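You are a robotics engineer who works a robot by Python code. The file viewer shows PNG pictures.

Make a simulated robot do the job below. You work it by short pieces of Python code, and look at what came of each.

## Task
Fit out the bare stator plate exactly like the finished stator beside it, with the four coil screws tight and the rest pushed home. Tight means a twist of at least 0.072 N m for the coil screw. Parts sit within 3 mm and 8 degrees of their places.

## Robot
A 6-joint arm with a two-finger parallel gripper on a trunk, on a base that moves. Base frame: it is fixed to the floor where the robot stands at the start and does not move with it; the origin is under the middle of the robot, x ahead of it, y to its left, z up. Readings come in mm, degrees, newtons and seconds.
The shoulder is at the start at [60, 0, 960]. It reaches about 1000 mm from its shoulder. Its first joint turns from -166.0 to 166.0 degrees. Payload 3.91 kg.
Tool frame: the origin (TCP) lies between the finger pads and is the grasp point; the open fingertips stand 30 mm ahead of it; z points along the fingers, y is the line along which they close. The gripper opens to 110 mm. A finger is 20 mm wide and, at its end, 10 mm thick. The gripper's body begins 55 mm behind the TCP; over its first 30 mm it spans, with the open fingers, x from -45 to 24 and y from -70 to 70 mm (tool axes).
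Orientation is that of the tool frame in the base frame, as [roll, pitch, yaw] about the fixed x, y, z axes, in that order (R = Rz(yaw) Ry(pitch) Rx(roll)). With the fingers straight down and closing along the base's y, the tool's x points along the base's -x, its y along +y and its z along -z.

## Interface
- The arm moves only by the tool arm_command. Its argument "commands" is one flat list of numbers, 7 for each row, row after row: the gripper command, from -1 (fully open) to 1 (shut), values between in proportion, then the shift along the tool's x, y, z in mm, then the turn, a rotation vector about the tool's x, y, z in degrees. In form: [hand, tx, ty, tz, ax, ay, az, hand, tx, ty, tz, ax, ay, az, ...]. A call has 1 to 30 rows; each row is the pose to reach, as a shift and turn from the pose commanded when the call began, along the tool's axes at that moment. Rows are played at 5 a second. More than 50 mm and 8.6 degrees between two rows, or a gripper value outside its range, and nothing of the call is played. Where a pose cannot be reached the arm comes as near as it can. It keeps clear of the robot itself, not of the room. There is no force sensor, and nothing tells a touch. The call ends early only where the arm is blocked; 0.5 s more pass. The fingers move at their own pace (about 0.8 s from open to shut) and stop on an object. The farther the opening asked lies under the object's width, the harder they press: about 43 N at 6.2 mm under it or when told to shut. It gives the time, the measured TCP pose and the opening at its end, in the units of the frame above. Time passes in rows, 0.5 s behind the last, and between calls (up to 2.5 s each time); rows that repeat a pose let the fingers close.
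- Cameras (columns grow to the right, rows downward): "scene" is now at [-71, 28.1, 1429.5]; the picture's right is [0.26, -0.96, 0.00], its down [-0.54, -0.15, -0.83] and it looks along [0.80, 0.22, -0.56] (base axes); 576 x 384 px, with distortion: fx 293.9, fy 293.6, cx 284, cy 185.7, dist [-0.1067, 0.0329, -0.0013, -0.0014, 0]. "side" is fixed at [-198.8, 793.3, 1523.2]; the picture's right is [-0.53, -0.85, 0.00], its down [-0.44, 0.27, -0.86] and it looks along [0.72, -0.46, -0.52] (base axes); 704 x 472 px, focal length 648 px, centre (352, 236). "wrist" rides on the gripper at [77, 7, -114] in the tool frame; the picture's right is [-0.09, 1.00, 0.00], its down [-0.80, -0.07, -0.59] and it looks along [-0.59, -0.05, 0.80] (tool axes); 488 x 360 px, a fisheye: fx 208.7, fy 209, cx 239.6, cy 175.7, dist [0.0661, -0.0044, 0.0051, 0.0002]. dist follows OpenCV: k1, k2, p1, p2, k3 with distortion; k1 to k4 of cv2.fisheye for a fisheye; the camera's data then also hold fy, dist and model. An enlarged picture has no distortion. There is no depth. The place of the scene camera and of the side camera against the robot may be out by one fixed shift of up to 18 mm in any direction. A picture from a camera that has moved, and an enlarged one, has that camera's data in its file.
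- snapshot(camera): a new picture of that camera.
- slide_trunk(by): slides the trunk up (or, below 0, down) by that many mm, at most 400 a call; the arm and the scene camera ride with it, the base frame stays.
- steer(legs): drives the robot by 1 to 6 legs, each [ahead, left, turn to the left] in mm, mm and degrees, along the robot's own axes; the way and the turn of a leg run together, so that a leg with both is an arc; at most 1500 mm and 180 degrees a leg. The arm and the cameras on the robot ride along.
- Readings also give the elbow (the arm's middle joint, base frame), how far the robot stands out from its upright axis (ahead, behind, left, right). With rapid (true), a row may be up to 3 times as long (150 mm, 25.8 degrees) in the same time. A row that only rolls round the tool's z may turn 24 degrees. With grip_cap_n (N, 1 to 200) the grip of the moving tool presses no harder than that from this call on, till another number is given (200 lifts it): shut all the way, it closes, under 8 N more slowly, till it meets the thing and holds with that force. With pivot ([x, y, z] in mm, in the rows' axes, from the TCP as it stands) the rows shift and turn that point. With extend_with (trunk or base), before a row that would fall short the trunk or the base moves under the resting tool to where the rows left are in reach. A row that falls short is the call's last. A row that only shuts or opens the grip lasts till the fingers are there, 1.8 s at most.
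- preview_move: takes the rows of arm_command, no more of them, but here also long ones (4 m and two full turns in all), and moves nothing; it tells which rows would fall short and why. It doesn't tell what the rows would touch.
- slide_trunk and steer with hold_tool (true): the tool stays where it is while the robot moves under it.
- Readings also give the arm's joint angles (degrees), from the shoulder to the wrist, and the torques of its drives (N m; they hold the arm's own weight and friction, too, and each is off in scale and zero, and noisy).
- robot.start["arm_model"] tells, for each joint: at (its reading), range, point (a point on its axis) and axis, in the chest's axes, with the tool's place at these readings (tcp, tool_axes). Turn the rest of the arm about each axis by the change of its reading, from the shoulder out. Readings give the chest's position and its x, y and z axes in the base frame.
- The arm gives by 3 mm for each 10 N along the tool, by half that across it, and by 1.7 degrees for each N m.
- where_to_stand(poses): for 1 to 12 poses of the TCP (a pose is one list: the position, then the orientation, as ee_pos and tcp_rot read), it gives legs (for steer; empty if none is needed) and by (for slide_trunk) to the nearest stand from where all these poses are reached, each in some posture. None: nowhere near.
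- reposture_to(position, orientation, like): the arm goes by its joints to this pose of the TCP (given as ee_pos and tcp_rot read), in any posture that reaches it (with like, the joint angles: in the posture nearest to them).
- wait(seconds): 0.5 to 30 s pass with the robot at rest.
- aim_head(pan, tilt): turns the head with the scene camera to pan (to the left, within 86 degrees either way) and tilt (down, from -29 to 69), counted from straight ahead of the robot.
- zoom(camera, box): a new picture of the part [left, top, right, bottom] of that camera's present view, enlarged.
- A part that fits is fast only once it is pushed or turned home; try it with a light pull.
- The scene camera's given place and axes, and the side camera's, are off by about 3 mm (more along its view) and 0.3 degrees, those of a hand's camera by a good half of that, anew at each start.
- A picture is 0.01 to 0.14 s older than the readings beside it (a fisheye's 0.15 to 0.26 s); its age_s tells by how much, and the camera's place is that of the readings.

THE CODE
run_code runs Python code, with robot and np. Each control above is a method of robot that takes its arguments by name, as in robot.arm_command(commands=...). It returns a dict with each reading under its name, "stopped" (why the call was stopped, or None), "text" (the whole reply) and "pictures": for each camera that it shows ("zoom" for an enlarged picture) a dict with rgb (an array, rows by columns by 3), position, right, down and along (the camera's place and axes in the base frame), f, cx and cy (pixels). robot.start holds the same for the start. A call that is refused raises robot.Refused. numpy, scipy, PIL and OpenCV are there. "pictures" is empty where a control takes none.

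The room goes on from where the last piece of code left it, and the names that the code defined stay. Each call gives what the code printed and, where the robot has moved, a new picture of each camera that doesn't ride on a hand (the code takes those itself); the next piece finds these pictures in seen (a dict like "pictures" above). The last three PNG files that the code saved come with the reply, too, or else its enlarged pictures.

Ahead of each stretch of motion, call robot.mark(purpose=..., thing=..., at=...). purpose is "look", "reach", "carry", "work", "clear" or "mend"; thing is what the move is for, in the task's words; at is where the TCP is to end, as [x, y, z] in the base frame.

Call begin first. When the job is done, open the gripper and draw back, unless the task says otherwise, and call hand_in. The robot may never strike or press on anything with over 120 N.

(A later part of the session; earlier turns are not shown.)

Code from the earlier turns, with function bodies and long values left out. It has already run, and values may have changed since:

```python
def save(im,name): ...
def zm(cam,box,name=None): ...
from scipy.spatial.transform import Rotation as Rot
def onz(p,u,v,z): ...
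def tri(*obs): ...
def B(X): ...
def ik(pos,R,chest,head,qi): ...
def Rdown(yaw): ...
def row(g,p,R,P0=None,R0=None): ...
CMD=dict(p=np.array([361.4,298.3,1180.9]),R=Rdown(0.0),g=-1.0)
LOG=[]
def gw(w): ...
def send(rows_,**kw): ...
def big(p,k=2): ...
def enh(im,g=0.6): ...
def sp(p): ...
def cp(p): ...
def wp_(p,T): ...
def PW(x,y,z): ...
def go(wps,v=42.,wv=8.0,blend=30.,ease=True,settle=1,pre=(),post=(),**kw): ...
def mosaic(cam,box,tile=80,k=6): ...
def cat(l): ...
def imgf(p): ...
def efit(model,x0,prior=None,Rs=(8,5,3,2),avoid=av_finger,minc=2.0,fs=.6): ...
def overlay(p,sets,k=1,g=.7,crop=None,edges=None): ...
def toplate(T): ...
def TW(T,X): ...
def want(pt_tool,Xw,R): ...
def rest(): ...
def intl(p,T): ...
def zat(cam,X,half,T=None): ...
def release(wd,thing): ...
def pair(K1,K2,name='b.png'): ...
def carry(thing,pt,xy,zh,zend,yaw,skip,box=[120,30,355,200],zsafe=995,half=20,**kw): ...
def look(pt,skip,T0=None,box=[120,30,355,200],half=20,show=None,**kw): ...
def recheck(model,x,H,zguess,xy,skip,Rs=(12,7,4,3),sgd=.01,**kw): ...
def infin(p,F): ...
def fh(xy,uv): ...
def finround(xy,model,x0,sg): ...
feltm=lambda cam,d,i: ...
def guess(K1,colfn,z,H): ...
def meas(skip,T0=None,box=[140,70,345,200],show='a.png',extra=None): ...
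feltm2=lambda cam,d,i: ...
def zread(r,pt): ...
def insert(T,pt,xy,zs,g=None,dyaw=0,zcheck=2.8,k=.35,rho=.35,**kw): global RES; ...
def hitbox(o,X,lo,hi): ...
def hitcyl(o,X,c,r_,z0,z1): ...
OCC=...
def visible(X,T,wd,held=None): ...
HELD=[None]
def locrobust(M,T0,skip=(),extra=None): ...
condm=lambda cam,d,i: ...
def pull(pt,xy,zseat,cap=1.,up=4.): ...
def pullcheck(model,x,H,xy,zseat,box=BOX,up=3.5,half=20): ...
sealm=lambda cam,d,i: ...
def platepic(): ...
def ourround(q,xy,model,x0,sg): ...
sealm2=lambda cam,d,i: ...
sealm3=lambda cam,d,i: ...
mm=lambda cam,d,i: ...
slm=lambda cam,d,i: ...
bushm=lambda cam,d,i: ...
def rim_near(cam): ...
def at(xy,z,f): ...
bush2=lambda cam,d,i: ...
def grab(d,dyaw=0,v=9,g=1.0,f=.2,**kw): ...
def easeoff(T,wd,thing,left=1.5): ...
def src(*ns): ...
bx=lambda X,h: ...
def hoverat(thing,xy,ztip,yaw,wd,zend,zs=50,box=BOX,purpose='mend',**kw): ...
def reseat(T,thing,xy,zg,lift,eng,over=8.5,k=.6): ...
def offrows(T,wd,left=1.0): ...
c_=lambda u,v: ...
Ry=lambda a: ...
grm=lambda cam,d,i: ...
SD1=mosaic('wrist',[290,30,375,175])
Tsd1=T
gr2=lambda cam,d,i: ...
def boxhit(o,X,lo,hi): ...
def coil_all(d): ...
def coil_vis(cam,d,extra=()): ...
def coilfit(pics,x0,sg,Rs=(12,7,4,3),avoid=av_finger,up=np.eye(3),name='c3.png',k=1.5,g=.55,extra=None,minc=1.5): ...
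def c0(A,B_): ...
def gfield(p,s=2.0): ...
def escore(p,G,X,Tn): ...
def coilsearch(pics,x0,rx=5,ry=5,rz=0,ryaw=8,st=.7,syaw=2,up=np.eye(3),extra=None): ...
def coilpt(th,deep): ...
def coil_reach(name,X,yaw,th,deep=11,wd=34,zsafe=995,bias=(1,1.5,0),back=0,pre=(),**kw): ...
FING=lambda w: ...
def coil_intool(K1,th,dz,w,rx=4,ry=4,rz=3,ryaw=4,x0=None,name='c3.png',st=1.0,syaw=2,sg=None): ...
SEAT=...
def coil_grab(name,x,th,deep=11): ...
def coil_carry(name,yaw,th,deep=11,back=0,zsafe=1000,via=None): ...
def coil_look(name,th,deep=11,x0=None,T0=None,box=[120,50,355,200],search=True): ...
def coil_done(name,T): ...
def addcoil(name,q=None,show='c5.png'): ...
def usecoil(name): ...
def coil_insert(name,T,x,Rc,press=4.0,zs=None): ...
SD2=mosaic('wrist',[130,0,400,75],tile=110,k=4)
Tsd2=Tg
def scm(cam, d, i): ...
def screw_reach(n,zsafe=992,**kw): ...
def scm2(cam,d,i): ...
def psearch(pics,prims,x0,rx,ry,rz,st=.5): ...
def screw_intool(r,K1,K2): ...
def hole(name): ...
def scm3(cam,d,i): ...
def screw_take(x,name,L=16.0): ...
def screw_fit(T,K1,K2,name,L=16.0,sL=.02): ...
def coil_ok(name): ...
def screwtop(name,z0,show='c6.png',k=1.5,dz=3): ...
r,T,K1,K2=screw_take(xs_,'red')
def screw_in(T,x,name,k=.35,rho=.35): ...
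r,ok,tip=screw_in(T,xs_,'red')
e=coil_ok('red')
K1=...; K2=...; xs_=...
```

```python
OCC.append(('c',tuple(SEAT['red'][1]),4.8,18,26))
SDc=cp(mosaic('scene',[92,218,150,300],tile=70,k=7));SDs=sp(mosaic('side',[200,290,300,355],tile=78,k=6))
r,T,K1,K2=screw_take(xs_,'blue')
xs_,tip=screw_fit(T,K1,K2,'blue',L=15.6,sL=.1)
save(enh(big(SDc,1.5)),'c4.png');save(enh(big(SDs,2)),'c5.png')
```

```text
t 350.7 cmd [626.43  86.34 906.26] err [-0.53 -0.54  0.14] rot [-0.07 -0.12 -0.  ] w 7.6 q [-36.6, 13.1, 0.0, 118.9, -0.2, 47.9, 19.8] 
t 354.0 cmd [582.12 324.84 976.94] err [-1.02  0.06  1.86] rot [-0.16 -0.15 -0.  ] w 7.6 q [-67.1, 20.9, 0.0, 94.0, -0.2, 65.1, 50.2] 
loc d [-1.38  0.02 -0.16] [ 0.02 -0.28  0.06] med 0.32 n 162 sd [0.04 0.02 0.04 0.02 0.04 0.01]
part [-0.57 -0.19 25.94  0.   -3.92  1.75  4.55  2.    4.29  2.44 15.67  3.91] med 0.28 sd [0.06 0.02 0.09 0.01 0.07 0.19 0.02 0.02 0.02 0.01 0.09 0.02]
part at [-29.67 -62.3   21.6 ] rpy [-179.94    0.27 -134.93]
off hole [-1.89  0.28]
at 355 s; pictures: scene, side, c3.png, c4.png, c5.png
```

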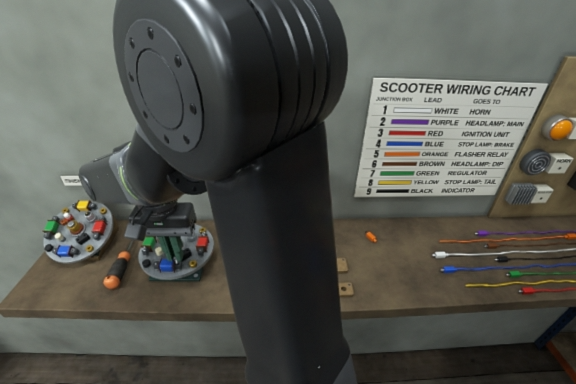

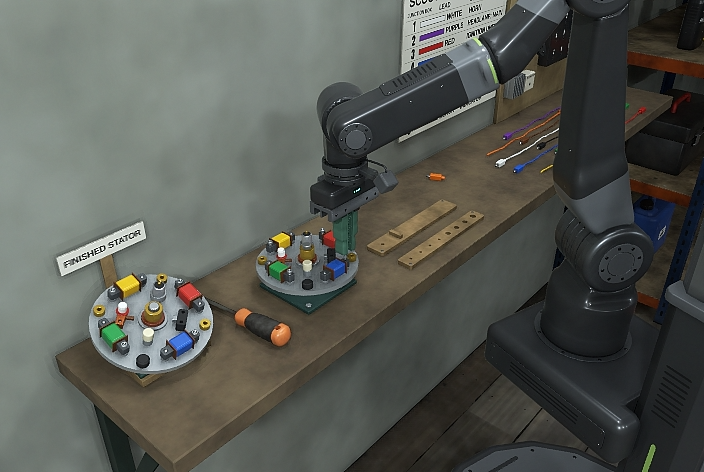

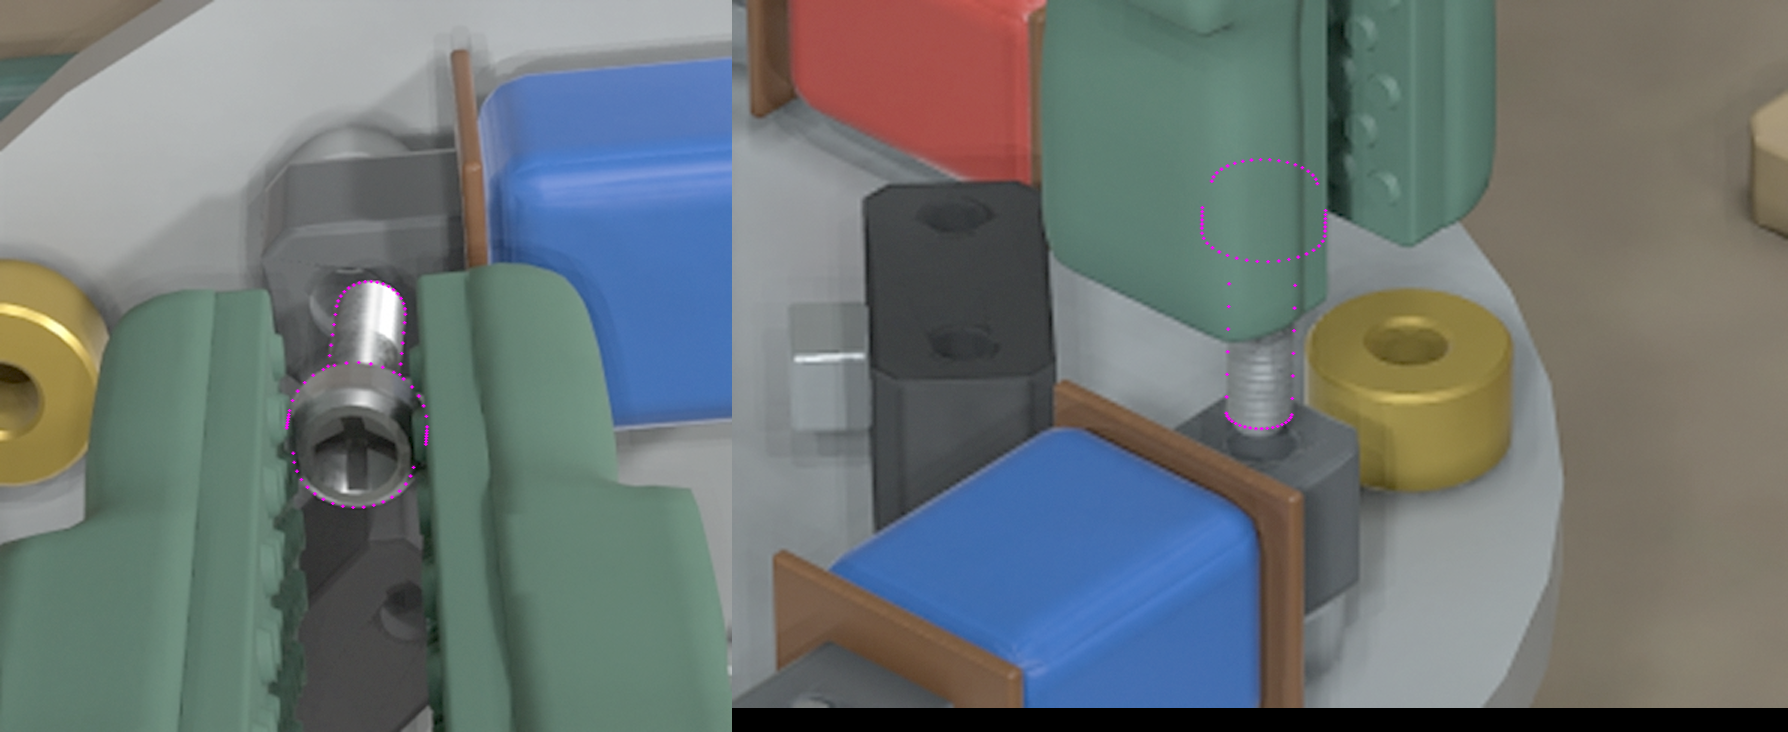

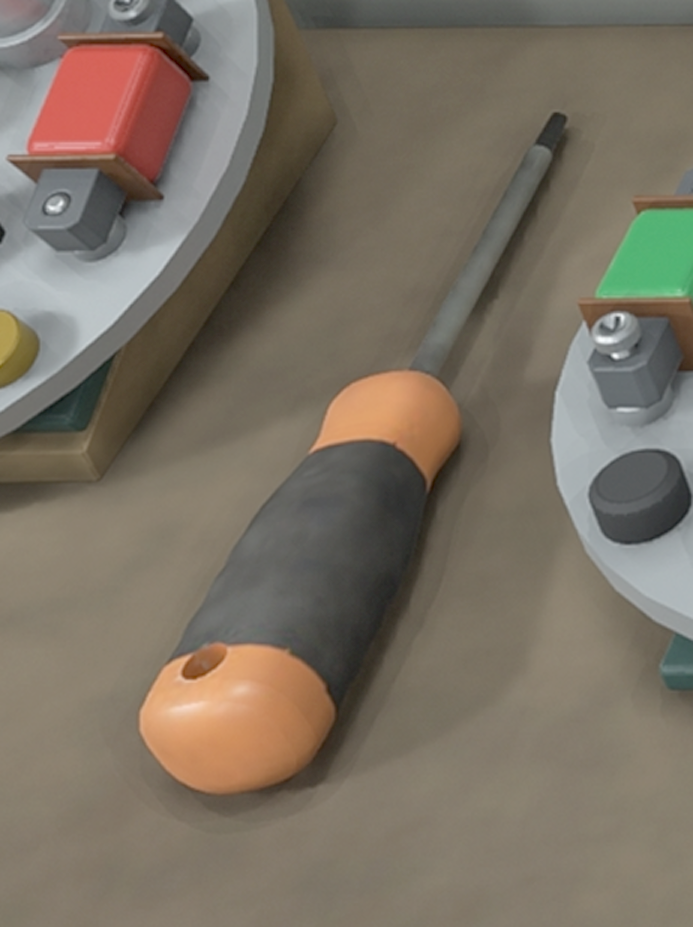

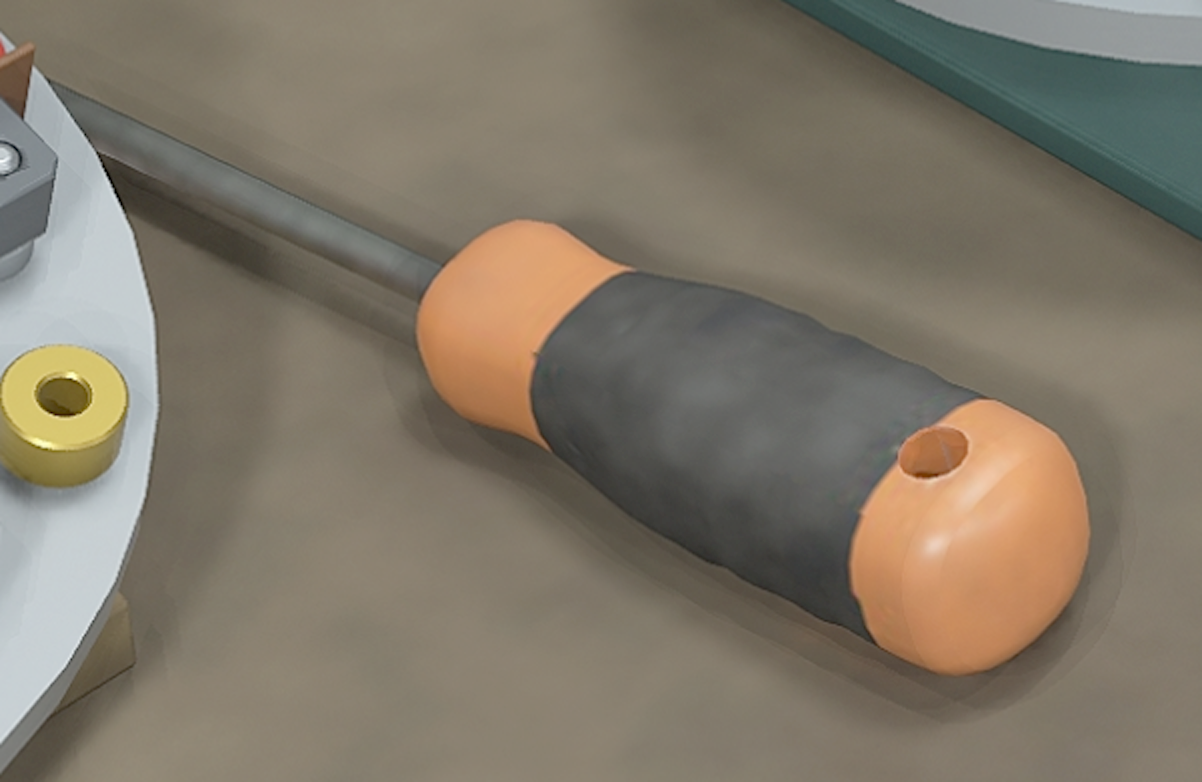

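```python
r,ok,tip=screw_in(T,xs_,'blue')
K2=zat('side',PW(*hole('blue'),22),14);K1=zm('wrist',[212,112,272,172]);pair(K1,K2,'c3.png')
e=coil_ok('blue');print(ok,e)
if ok and e<.7:
    r=release(15,'coil screw');HELD[0]=None
OCC.append(('c',tuple(SEAT['blue'][1]),4.8,18,26))
q1=wp_(SD1,Tsd1);q2=wp_(SD2,Tsd2)
print('tip',tri((q1,302,1085),(q2,1332,200),(SDc,560/1.5,115/1.5)))
print('bit start',tri((q1,304,1060),(q2,1226,228),(SDc,543/1.5,150/1.5)))
print('hole',tri((q1,388,406),(q2,62,499),(SDc,204/1.5,662/1.5),(SDs,933/2,452/2)))
print(LOG[-1]['r']['stands out'],LOG[-1]['r']['robot x, y, heading'],LOG[-1]['r']['chest position'],LOG[-1]['r']['trunk travel left (down, up)'])
```

```text
t 355.9 cmd [580.69 325.92 970.01] err [ 1.31 -0.82 -1.01] rot [0.13 0.03 0.06] w 7.6 q [-68.4, 22.0, 0.0, 94.4, -3.5, 65.2, 52.9] 
t 356.6 cmd [580.69 325.92 964.11] err [-0.19 -2.12  1.19] rot [0.04 0.   0.06] w 7.6 q [-68.5, 22.5, 0.0, 94.8, -3.5, 64.4, 53.1] 
[-1.04, -13.08, -0.6, -6.48, -0.85, -0.09, 0.11]
coil [-44.98 -45.15  18.2  -44.25   0.    -0.    24.51   2.82   6.2   30.45  12.39  15.78   1.19  11.85   4.58  10.9    3.8 ] med 0.82 89 sd [0.05 0.01 0.03 0.04 0.01 0.01]
blue pin off [ 0.05 -0.12] screw off [0.51 0.33]
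True 0.6046214502782773
t 357.4 cmd [580.69 325.92 964.11] err [-0.09 -0.02  0.29] rot [0.01 0.1  0.06] w 14.7 q [-68.5, 22.6, 0.0, 94.8, -3.6, 64.3, 53.1] 
tip (array([703.35, 543.44, 864.89]), [0.58, 0.69, 0.14])
bit start (array([689.67, 537.92, 866.41]), [0.64, 0.87, 0.62])
hole (array([524.42, 478.98, 890.81]), [0.24, 0.13, 0.55, 0.25])
[327.0, 280.0, 441.0, 280.0] [299.1, -29.9, 0.2] [298.5, -29.3, 960.1] [-375.0, 165.0]
at 357 s; pictures: scene, side, c3.png, c5.png
```

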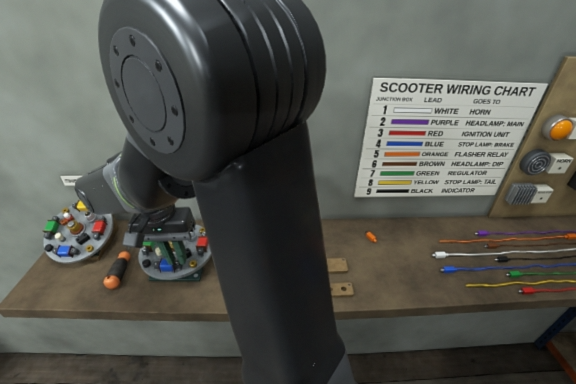

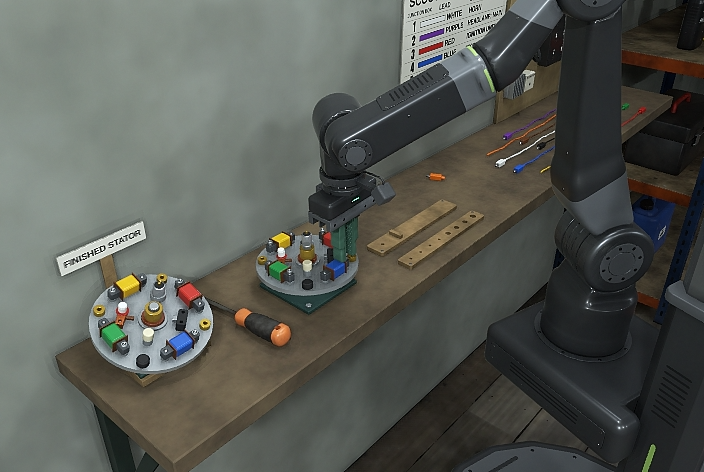

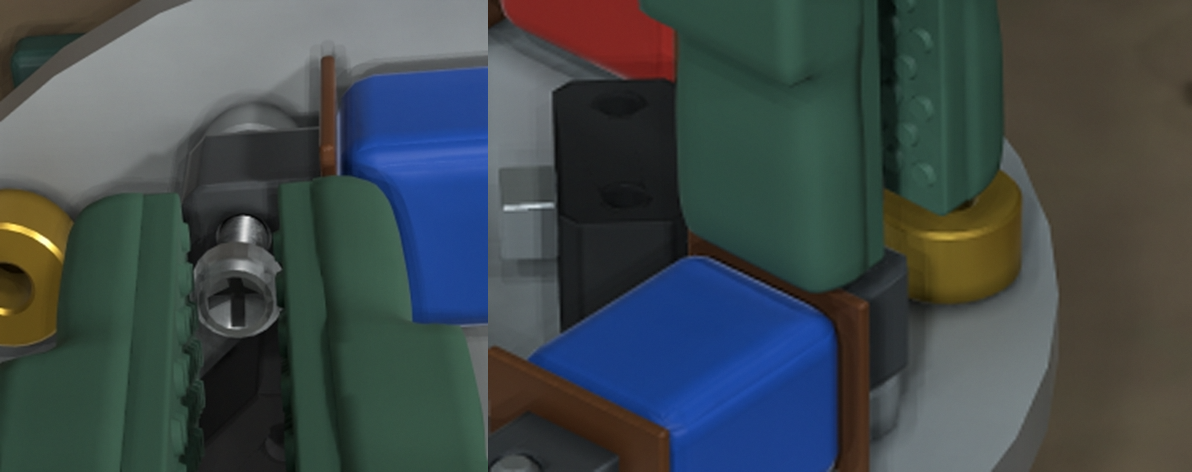

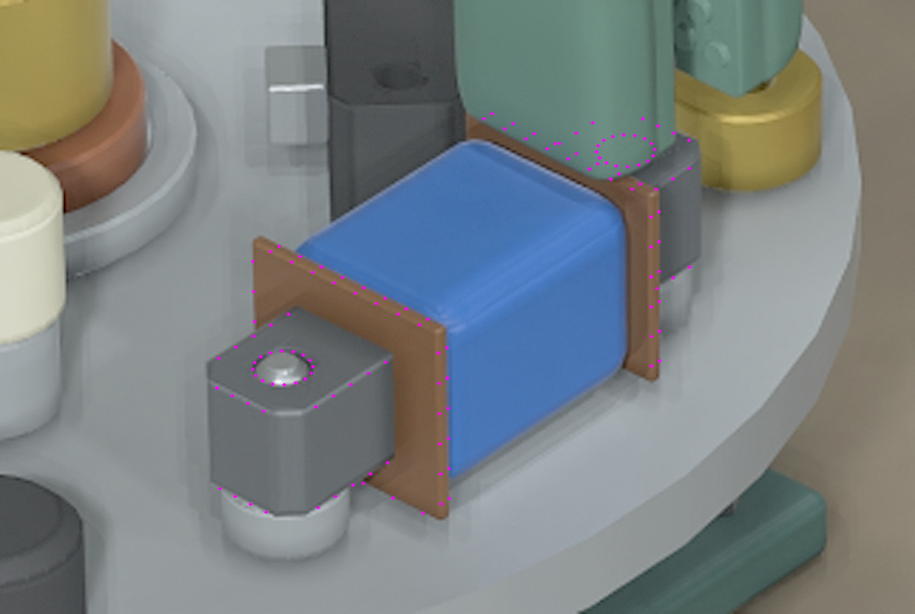

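```python
K1=zm('wrist',[212,112,272,172])
def frame(ax):
    ax=ax/np.linalg.norm(ax);a=np.cross([0,0,1.],ax) if abs(ax[2])<.9 else np.cross([0,1.,0],ax);a/=np.linalg.norm(a);return a,np.cross(ax,a)
def revsil(cam,P,ax,S,Rr,dR=None):
    """silhouette points of a surface of revolution: P + s*ax, radius Rr(s)"""
    X=[];Tn=[];dR=np.gradient(Rr,S) if dR is None else dR
    for s,r_,dr in zip(S,Rr,dR):
        c=P+s*ax;v=cam-c;va=v@ax;vp=v-va*ax;L=np.linalg.norm(vp);e1=vp/L;e2=np.cross(ax,e1)
        cs=(r_+dr*va)/L
        if abs(cs)>=1: cs=np.sign(cs)*.999
        for sg in(1,-1):
            n=cs*e1+sg*np.sqrt(1-cs*cs)*e2;X.append(c+r_*n);t=ax+dr*n;Tn.append(t/np.linalg.norm(t))
    return np.array(X),np.array(Tn)
SK=np.array([108,113,120,128,136,146,158,170,182,192,198.])
def sdmodel(x):
    P=x[:3];ax=-np.array([np.cos(np.radians(x[3]))*np.cos(np.radians(x[4])),np.sin(np.radians(x[3]))*np.cos(np.radians(x[4])),np.sin(np.radians(x[4]))]);o=[]
    for i,q in enumerate((q1,q2,SDc,SDs)):
        Pi=P+(x[17+3*(i-2):20+3*(i-2)] if i==2 else 0)
        S=np.linspace(20 if i<3 else 62,96,14);A=revsil(q['position'],Pi,ax,S,np.full(len(S),x[5]))
        S=np.linspace(112,192,33);Bb=revsil(q['position'],Pi,ax,S,np.interp(S,SK,x[6:17]))
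        X,Tn=cat([A,Bb]);o.append((q,X,Tn))
    return o
for q in (q1,q2,SDc,SDs): imgf(q)
x0=np.r_[703.35,543.44,864.9,19.8,-3.2,3.5,13,14,12.5,13,15,16.5,17,16.7,16.5,16,14,0,0,0]
xsd,inf=efit(sdmodel,x0,lambda x:(x-x0)/np.r_[.6,.6,.6,1,1,.5,[1.5]*11,1.5,1.5,1.5]*.3,Rs=(14,9,5,3),avoid=None);print(xsd.round(2),inf['med'])
ims=[overlay(m[0],[(m[1],(255,0,255))],k=700/m[0]['rgb'].shape[0]) for m in inf['M']];ims=[i[:700] for i in ims]
save(np.hstack([ims[0],ims[2],ims[3]]),'c4.png');save(ims[1],'c5.png');save(enh(big(K1,1.5)),'c6.png')
```

```text
[702.88 543.19 864.74  20.57  -3.47   3.03  14.12  13.53  12.61  12.89  14.58  16.24  16.76  16.78  16.67  16.73  14.    -0.87  -1.98   1.91] 0.539098092936825
at 357 s; pictures: c5.png, c6.png
```

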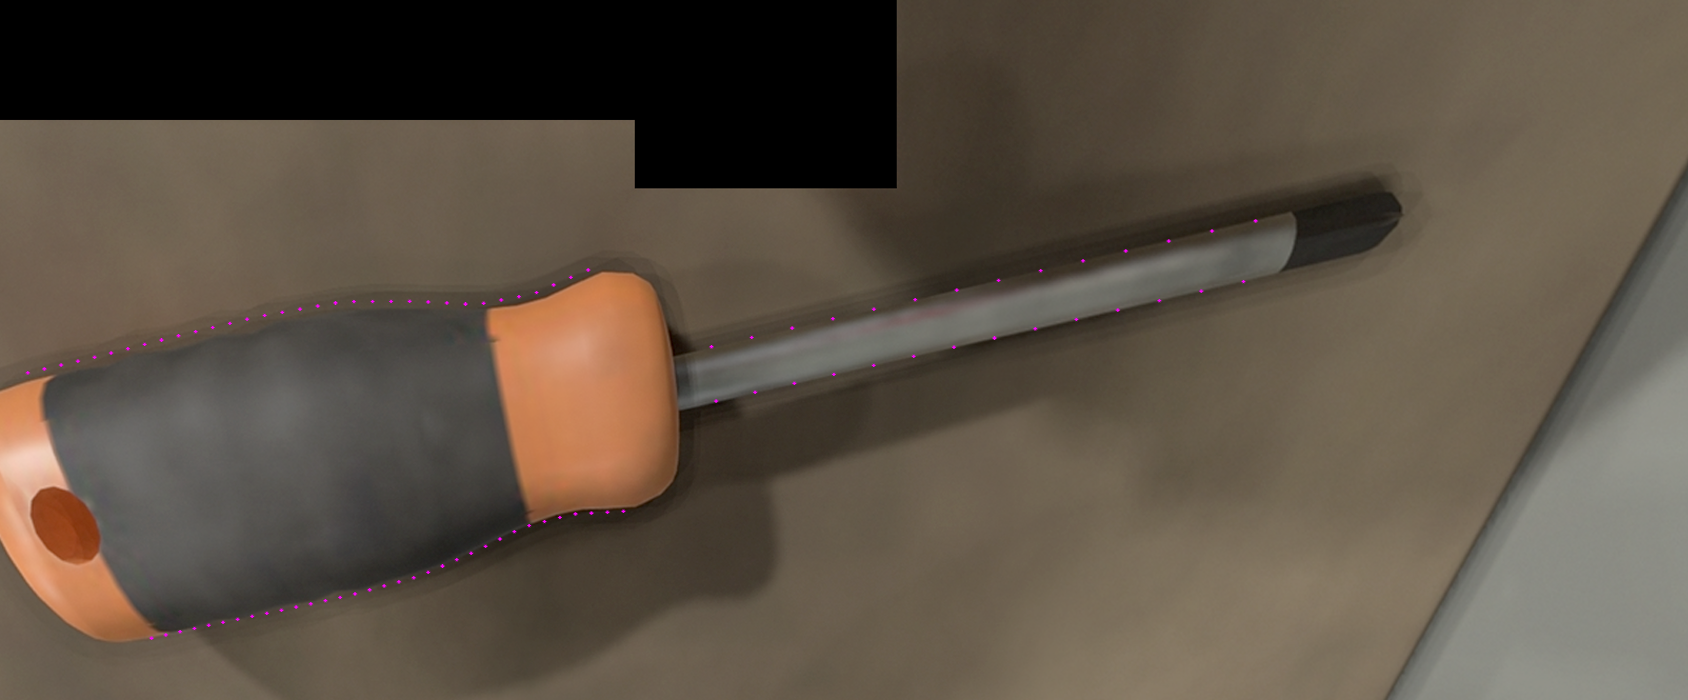

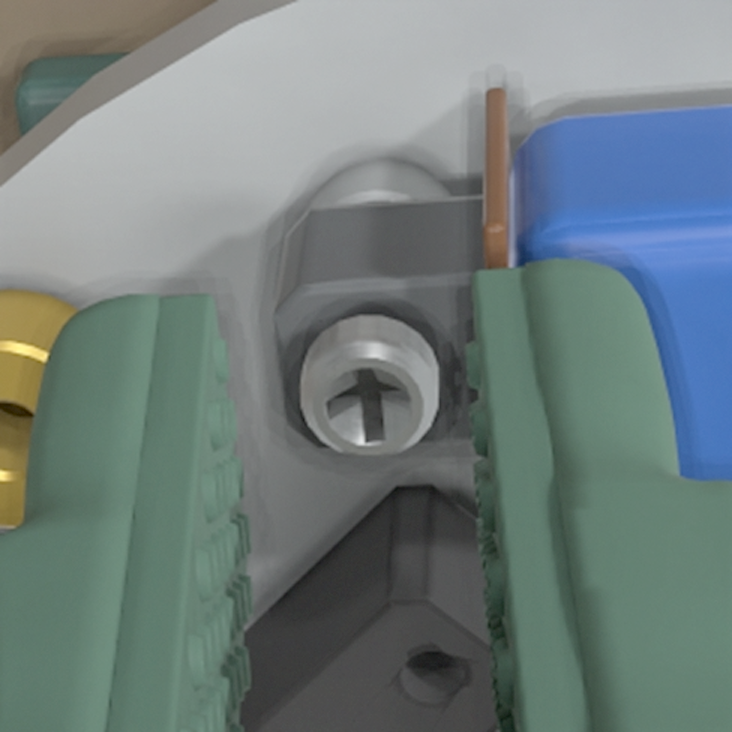

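View /workdir/runs/start0/c4.png

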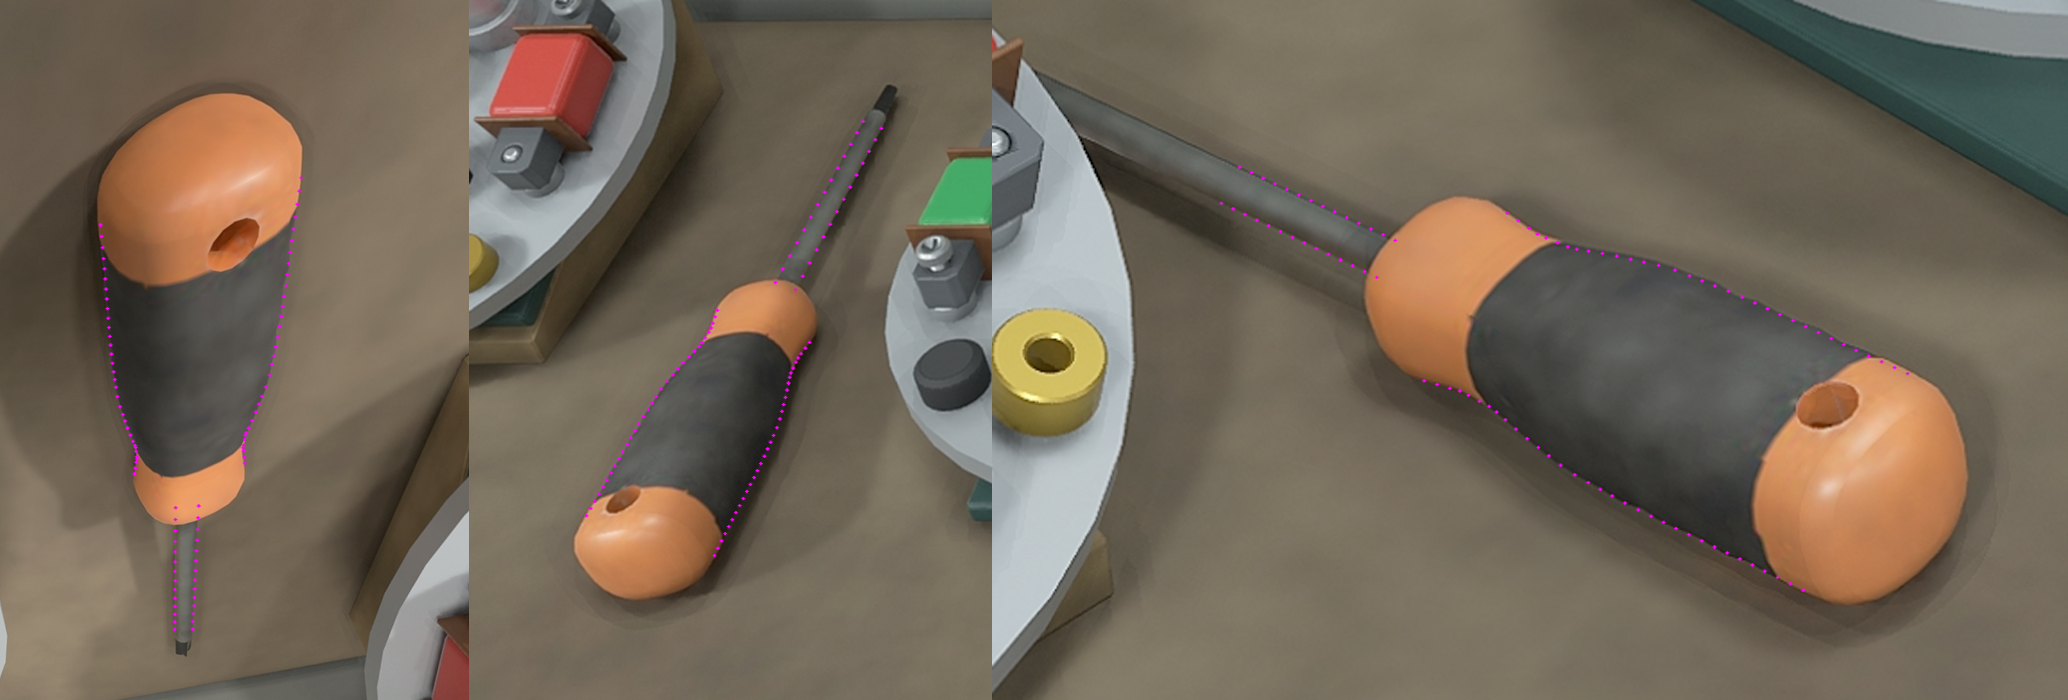

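```python
T0=(CMD['p'],CMD['R'])
Hs=intl(sp(mosaic('side',[295,115,415,262],tile=78,k=6)),T0);Hc=intl(cp(mosaic('scene',[110,170,215,270],tile=70,k=7)),T0)
def wire(lo,hi,n=25):
    o=[]
    for a in range(3):
        b,c=[i for i in range(3) if i!=a]
        for vb in(lo[b],hi[b]):
            for vc in(lo[c],hi[c]):
                P=np.zeros((n,3));P[:,a]=np.linspace(lo[a],hi[a],n);P[:,b]=vb;P[:,c]=vc;o.append(P)
    return np.vstack(o)
sets=[(wire((-45,-70,-85),(24,70,-55)),(255,0,0))]
ims=[overlay(q,sets,k=900/q['rgb'].shape[0],g=.55)[:899] for q in (Hs,Hc)];save(np.hstack(ims),'c7.png');print([i.shape for i in ims],Hs['rgb'].shape,Hc['rgb'].shape)
E=sp(zm('side',[200,330,320,430]));save(enh(big(E,1.5)),'c8.png')
```

```text
[(899, 734, 3), (899, 966, 3)] (883, 720, 3) (731, 785, 3)
at 357 s; pictures: c7.png, c8.png
```

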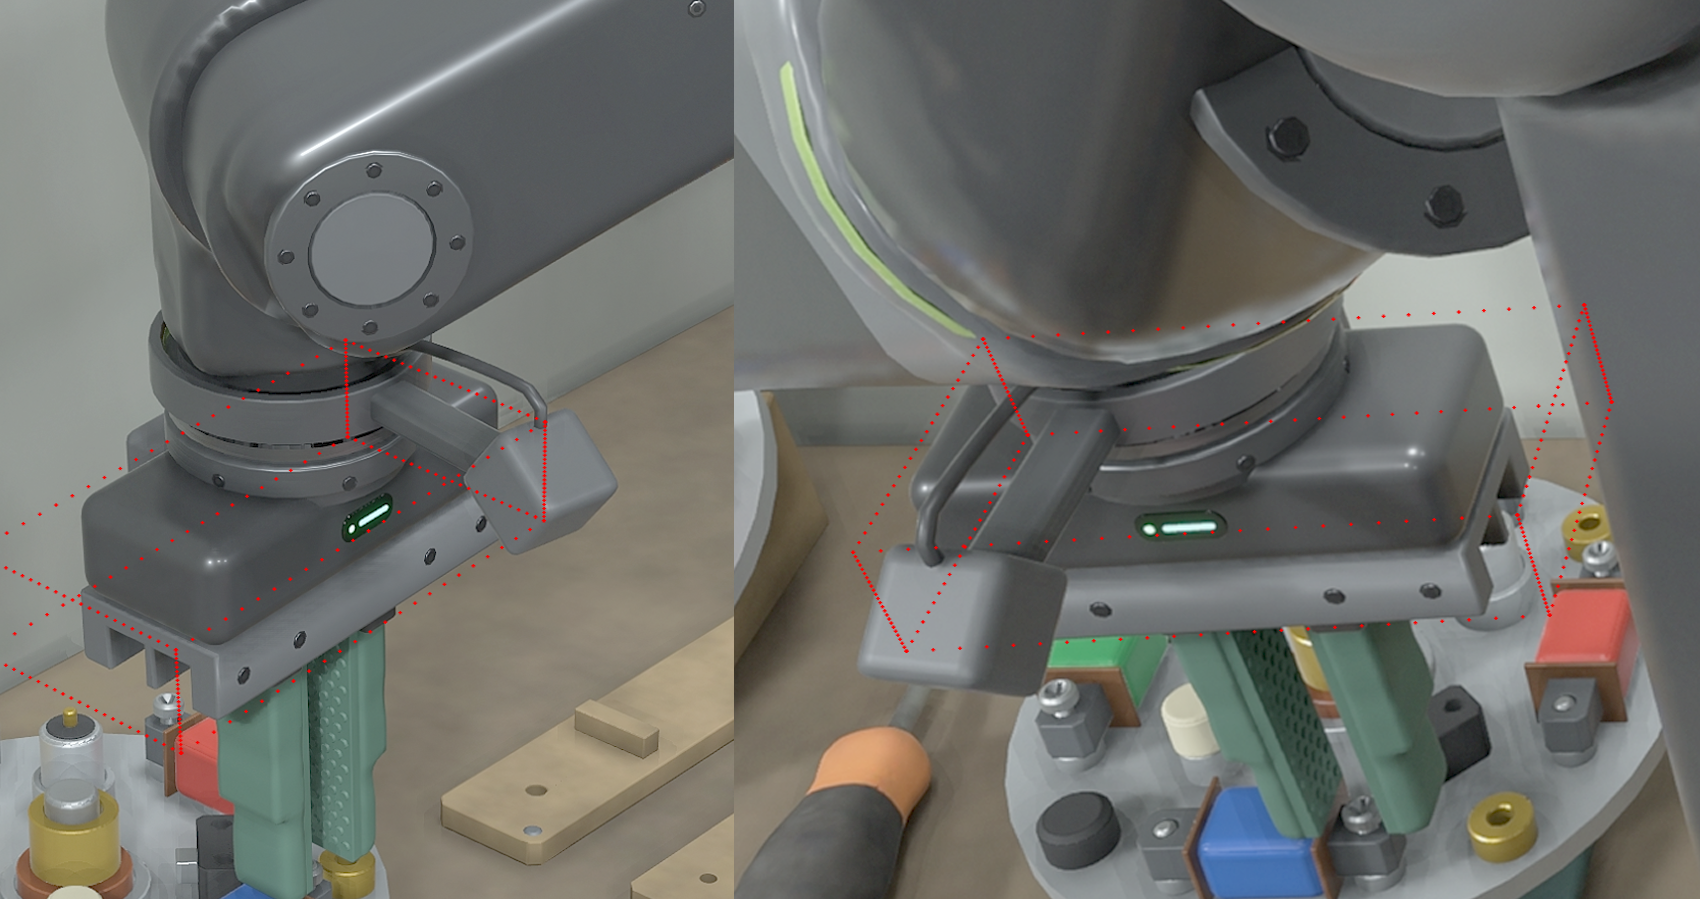

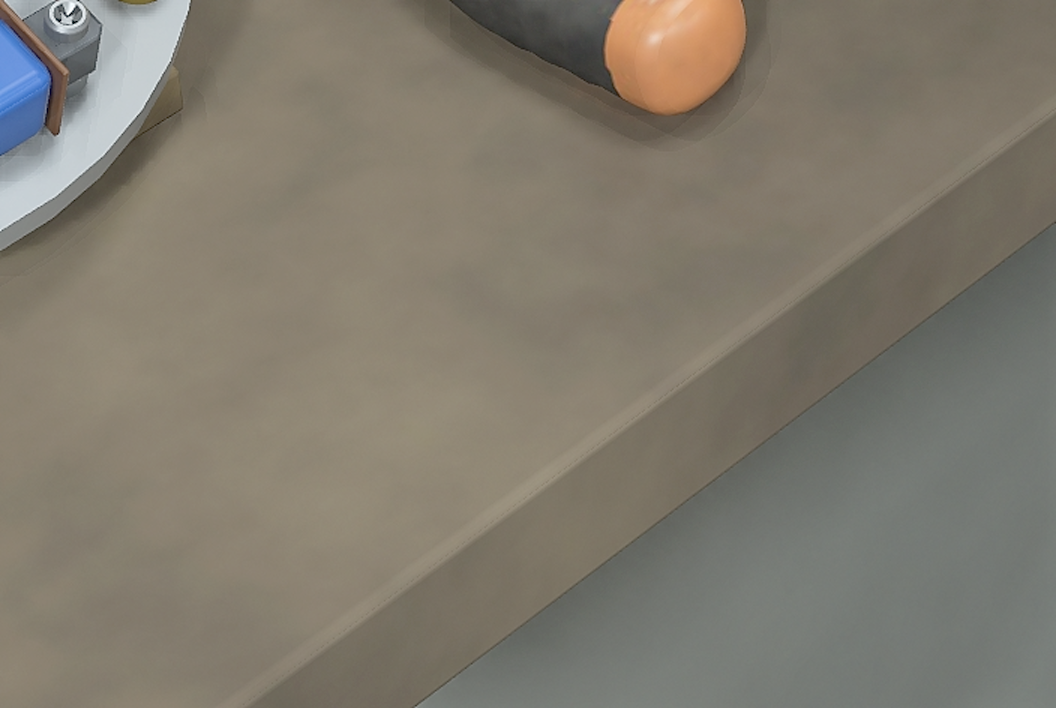

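```python
for u,v in ((250,706),(1054,112),(225,706),(1054,92)): print(B(onz(E,u/1.5,v/1.5,859.3)))
Ec=cp(zm('scene',[60,280,160,340]));save(enh(big(Ec,1.5)),'c8.png')
psi,phi=np.radians(xsd[3:5]);AXS=np.array([np.cos(psi)*np.cos(phi),np.sin(psi)*np.cos(phi),np.sin(phi)]);TIP0=xsd[:3].copy()
S=np.arange(196,214,2.);ims=[]
for q in (q1,SDs):
    ims.append(overlay(q,[(np.array([TIP0-AXS*s for s in S]),(255,0,255)),(np.array([TIP0-AXS*200]),(0,255,0))]+[(np.array([TIP0-AXS*s+r_*(np.cos(a)*frame(AXS)[0]+np.sin(a)*frame(AXS)[1]) for a in np.arange(0,6.28,.15)]),c) for s,r_,c in ((195,16.3,(0,255,255)),(202,11,(0,0,255)),(205,5,(255,0,0)))],k=700/q['rgb'].shape[0])[:700])
save(np.hstack(ims),'c7.png');print(B(TIP0-AXS*205))
print('bump',onz(Hs,130/900*883,432/900*883,-85),onz(Hs,130/900*883,432/900*883,-75),'railcorner',onz(Hs,217/900*883,716/900*883,-55),onz(Hs,84/900*883,657/900*883,-55))
```

```text
[569.03 479.37 859.3 ]
[571.66 259.34 859.3 ]
[572.47 482.45 859.3 ]
[576.14 254.56 859.3 ]
[623.02 308.86 877.15]
bump [-55.96   2.51 -85.  ] [-68.28  -9.62 -75.  ] railcorner [ 19.82  52.7  -55.  ] [-23.9   54.75 -55.  ]
at 357 s; pictures: c8.png, c7.png
```

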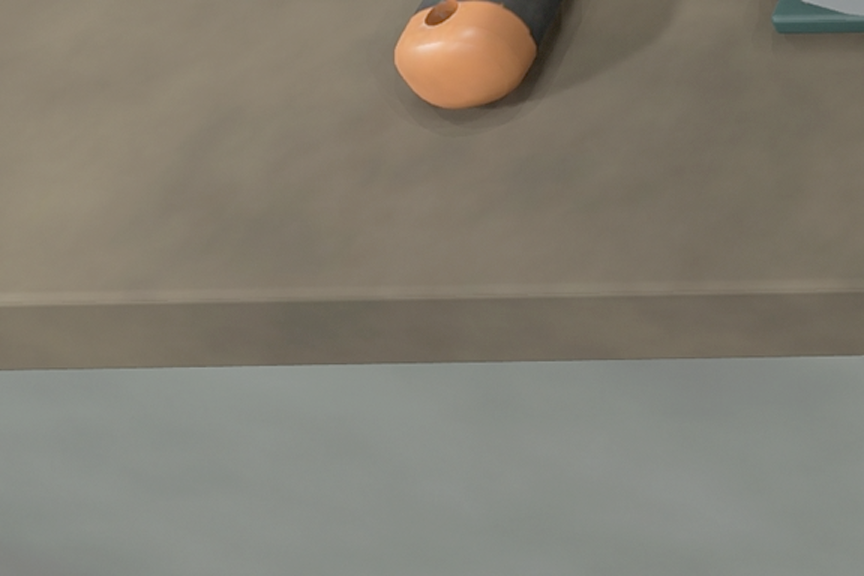

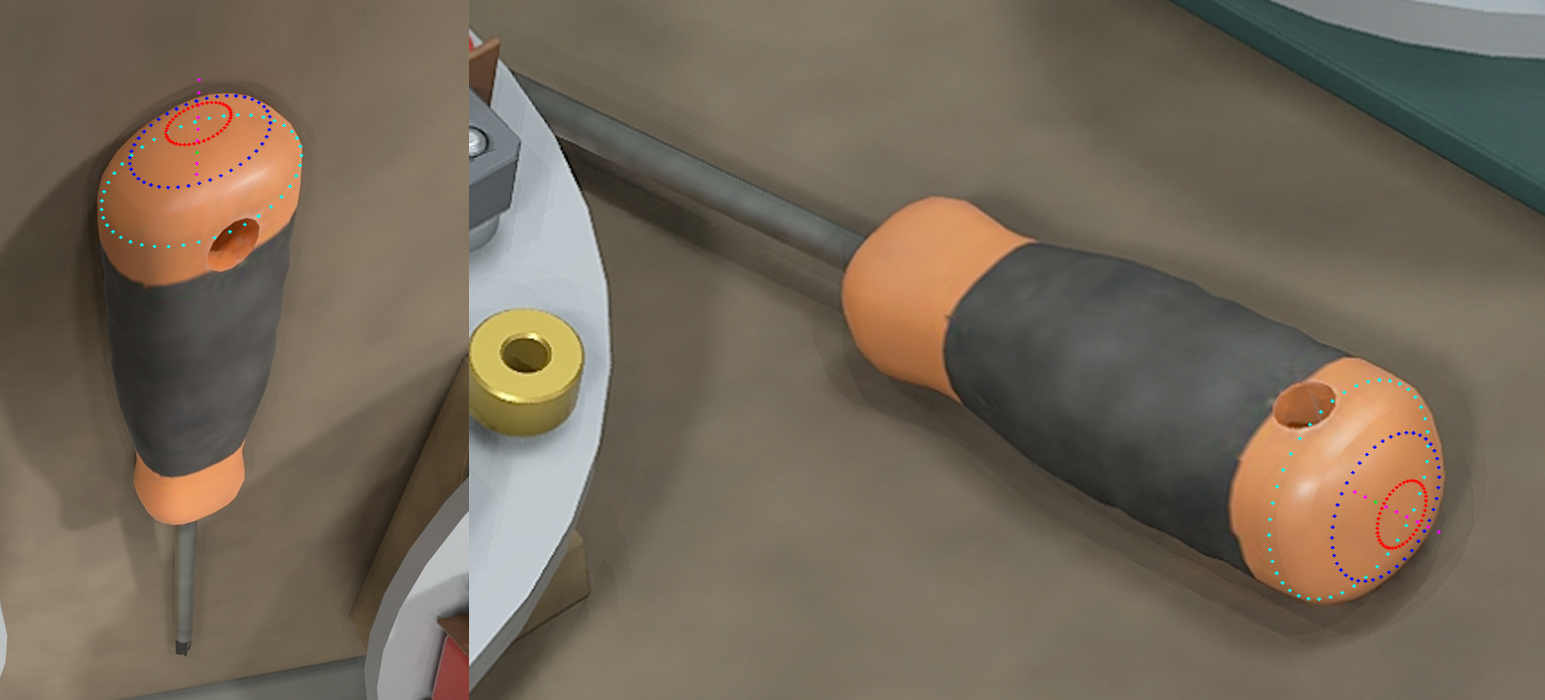

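```python
CH=np.array(LOG[-1]['r']['chest position'])
zt=AXS;xt=np.array([0,0,1.])-zt*zt[2];xt/=np.linalg.norm(xt);Rsd=np.stack([xt,np.cross(zt,xt),zt],1)
Pg=TIP0-AXS*207
print('rail corners n',[B(Pg+Rsd@np.array([-22,y,-55])).round(1) for y in(-55,55)])
for dz in (0,80,150):
    ch=CH+[0,0,dz]
    print('trunk',dz,'pick',ik(Pg,Rsd,ch,.2,[-90,40,0,110,-80,70,0])[0].round(0),ik(Pg,Rsd,ch,.2,[-90,40,0,110,-80,70,0])[1].round(2),ik(Pg-AXS*45,Rsd,ch,.2,[-90,40,0,110,-80,70,0])[0].round(0))
    for n in SEAT:
        P=PW(*SEAT[n][1],22+207);q,e=ik(P,Rdown(50),ch,.2,[-60,20,0,70,0,90,0]);print('   ',n,B(P).round(0),q.round(0),round(e,2))
ks=883/900;kc=731/900
for nm,(a,b) in dict(c1=((617,487),(1040,690)),c2=((515,553),(862,675)),c3=((575,412),(1066,572)),cab=((540,420),(930,558))).items():
    print(nm,tri((Hs,a[0]*ks,a[1]*ks),(Hc,(b[0]-734)*kc,b[1]*kc)))
```

```text
rail corners n [array([560.9, 359.4, 858.6]), array([569. , 249.7, 858.6])]
trunk 0 pick [ -93.   57.    0.  109. -106.   83.  -13.] 0.0 [-100.   56.    0.  111. -100.   84.  -12.]
    yellow [ 777.  199. 1138.] [-60.  32.   0.  52.  -0.  96.  10.] 0.0
    green [ 689.  237. 1138.] [-70.  26.   0.  60.  -0.  94.  20.] 0.0
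    blue [ 650.  149. 1138.] [-67.  14.   0.  76.  -0.  91.  17.] 0.0
    red [ 739.  110. 1138.] [-55.  20.   0.  68.  -0.  92.   5.] 0.0
trunk 80 pick [ -93.   68.    0.  106. -107.   85.   -6.] 0.0 [-100.   68.    0.  108. -100.   86.   -4.]
    yellow [ 777.  199. 1138.] [-60.  33.   0.  63.  -0.  84.  10.] 0.0
    green [ 689.  237. 1138.] [-70.  28.   0.  71.  -0.  82.  20.] 0.0
    blue [ 650.  149. 1138.] [-67.  16.   0.  86.  -0.  78.  17.] 0.0
    red [ 739.  110. 1138.] [-55.  22.   0.  78.  -0.  80.   5.] 0.0
trunk 150 pick [ -93.   78.    0.  101. -108.   86.   -1.] 0.0 [-100.   77.    0.  103. -101.   87.    0.]
    yellow [ 777.  199. 1138.] [-60.  36.   0.  69.  -0.  75.  10.] 0.0
    green [ 689.  237. 1138.] [-70.  31.   0.  77.  -0.  72.  20.] 0.0
    blue [ 650.  149. 1138.] [-67.  20.   0.  93.  -0.  67.  17.] 0.0
    red [ 739.  110. 1138.] [-55.  26.   0.  85.  -0.  69.   5.] 0.0
c1 (array([  96.07,   -8.7 , -119.43]), [1.88, 1.88])
c2 (array([  91.67,   25.77, -118.05]), [0.29, 0.29])
c3 (array([  80.4 ,  -12.01, -132.65]), [1.73, 1.73])
cab (array([  85.  ,    7.51, -141.47]), [1.11, 1.11])
at 357 s; pictures: none, as the robot has not moved
```

```python
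Rsg=Rsd@Ry(-1.15)
print(Rsg[:,2],Rsd[:,2])
Pgrip=TIP0-AXS*184-Rsg@np.array([-4,0,15.])
print('tip in tool',Rsg.T@(TIP0-Pgrip),'rail',[B(Pgrip+Rsg@np.array([-24,y,-55])).round(1) for y in(-55,55)],'bump',B(Pgrip+Rsg@np.array([-45,13,-55])).round(1))
pre=Pgrip-Rsg[:,2]*44+[0,0,-2]
w1=CMD['p']+[-3,3,48];w2=pre-Rsg[:,2]*10+[0,0,55]
print(robot.preview_move(commands=row(0,w1,CMD['R'])+row(0,w2,Rsg)+row(0,pre,Rsg)+row(0,Pgrip,Rsg))['text'])
if Rsg[2,2]<Rsd[2,2]:
    robot.mark(purpose='reach',thing='screwdriver',at=list(Pgrip))
    r=go([(w1,None,None),(w2,Rsg,gw(46)),(pre,None,None)],v=40,wv=8.0,blend=25,settle=0);r=rest()
    K1=mosaic('wrist',[195,60,285,190]);K2=zat('side',TIP0-AXS*200,36)
    save(enh(K1['rgb']),'c3.png');save(enh(big(K2,1.5)),'c4.png');coil_ok('blue');screwtop('blue',25.5)
```

```text
[ 0.93  0.35 -0.08] [ 0.93  0.35 -0.06]
tip in tool [ -0.31  -0.   198.96] rail [array([568.6, 360. , 861.6]), array([576.8, 250.3, 861.6])] bump [572.  292.  840.7]
would fall short: row 2 (row 2: the arm can't take that pose from this posture; short by 101.0 mm and 99.0 degrees; another posture of the arm reaches the last pose; with extend_with the robot looks for a place from which the rows are in reach)
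t 360.8 cmd [476.16 458.13 882.62] err [ 52.34 -73.93  97.18] rot [-64.89 -19.82  71.91] w 34.0 q [-75.9, 13.1, 0.0, 116.1, 11.5, 1.5, 110.6] 
coil [-44.87 -45.18  18.21 -44.25   0.    -0.01  24.51   2.82   6.2   30.45  12.4   15.78   1.19  11.84   4.6   10.9    3.8 ] med 0.7 68 sd [0.05 0.01 0.03 0.06 0.01 0.01]
blue pin off [ 0.17 -0.15] screw off [0.62 0.3 ]
blue screw top [-27.32 -62.62  25.  ] dy -0.34 med 0.25 31
at 361 s; pictures: scene, side, c4.png, c5.png, c6.png
```

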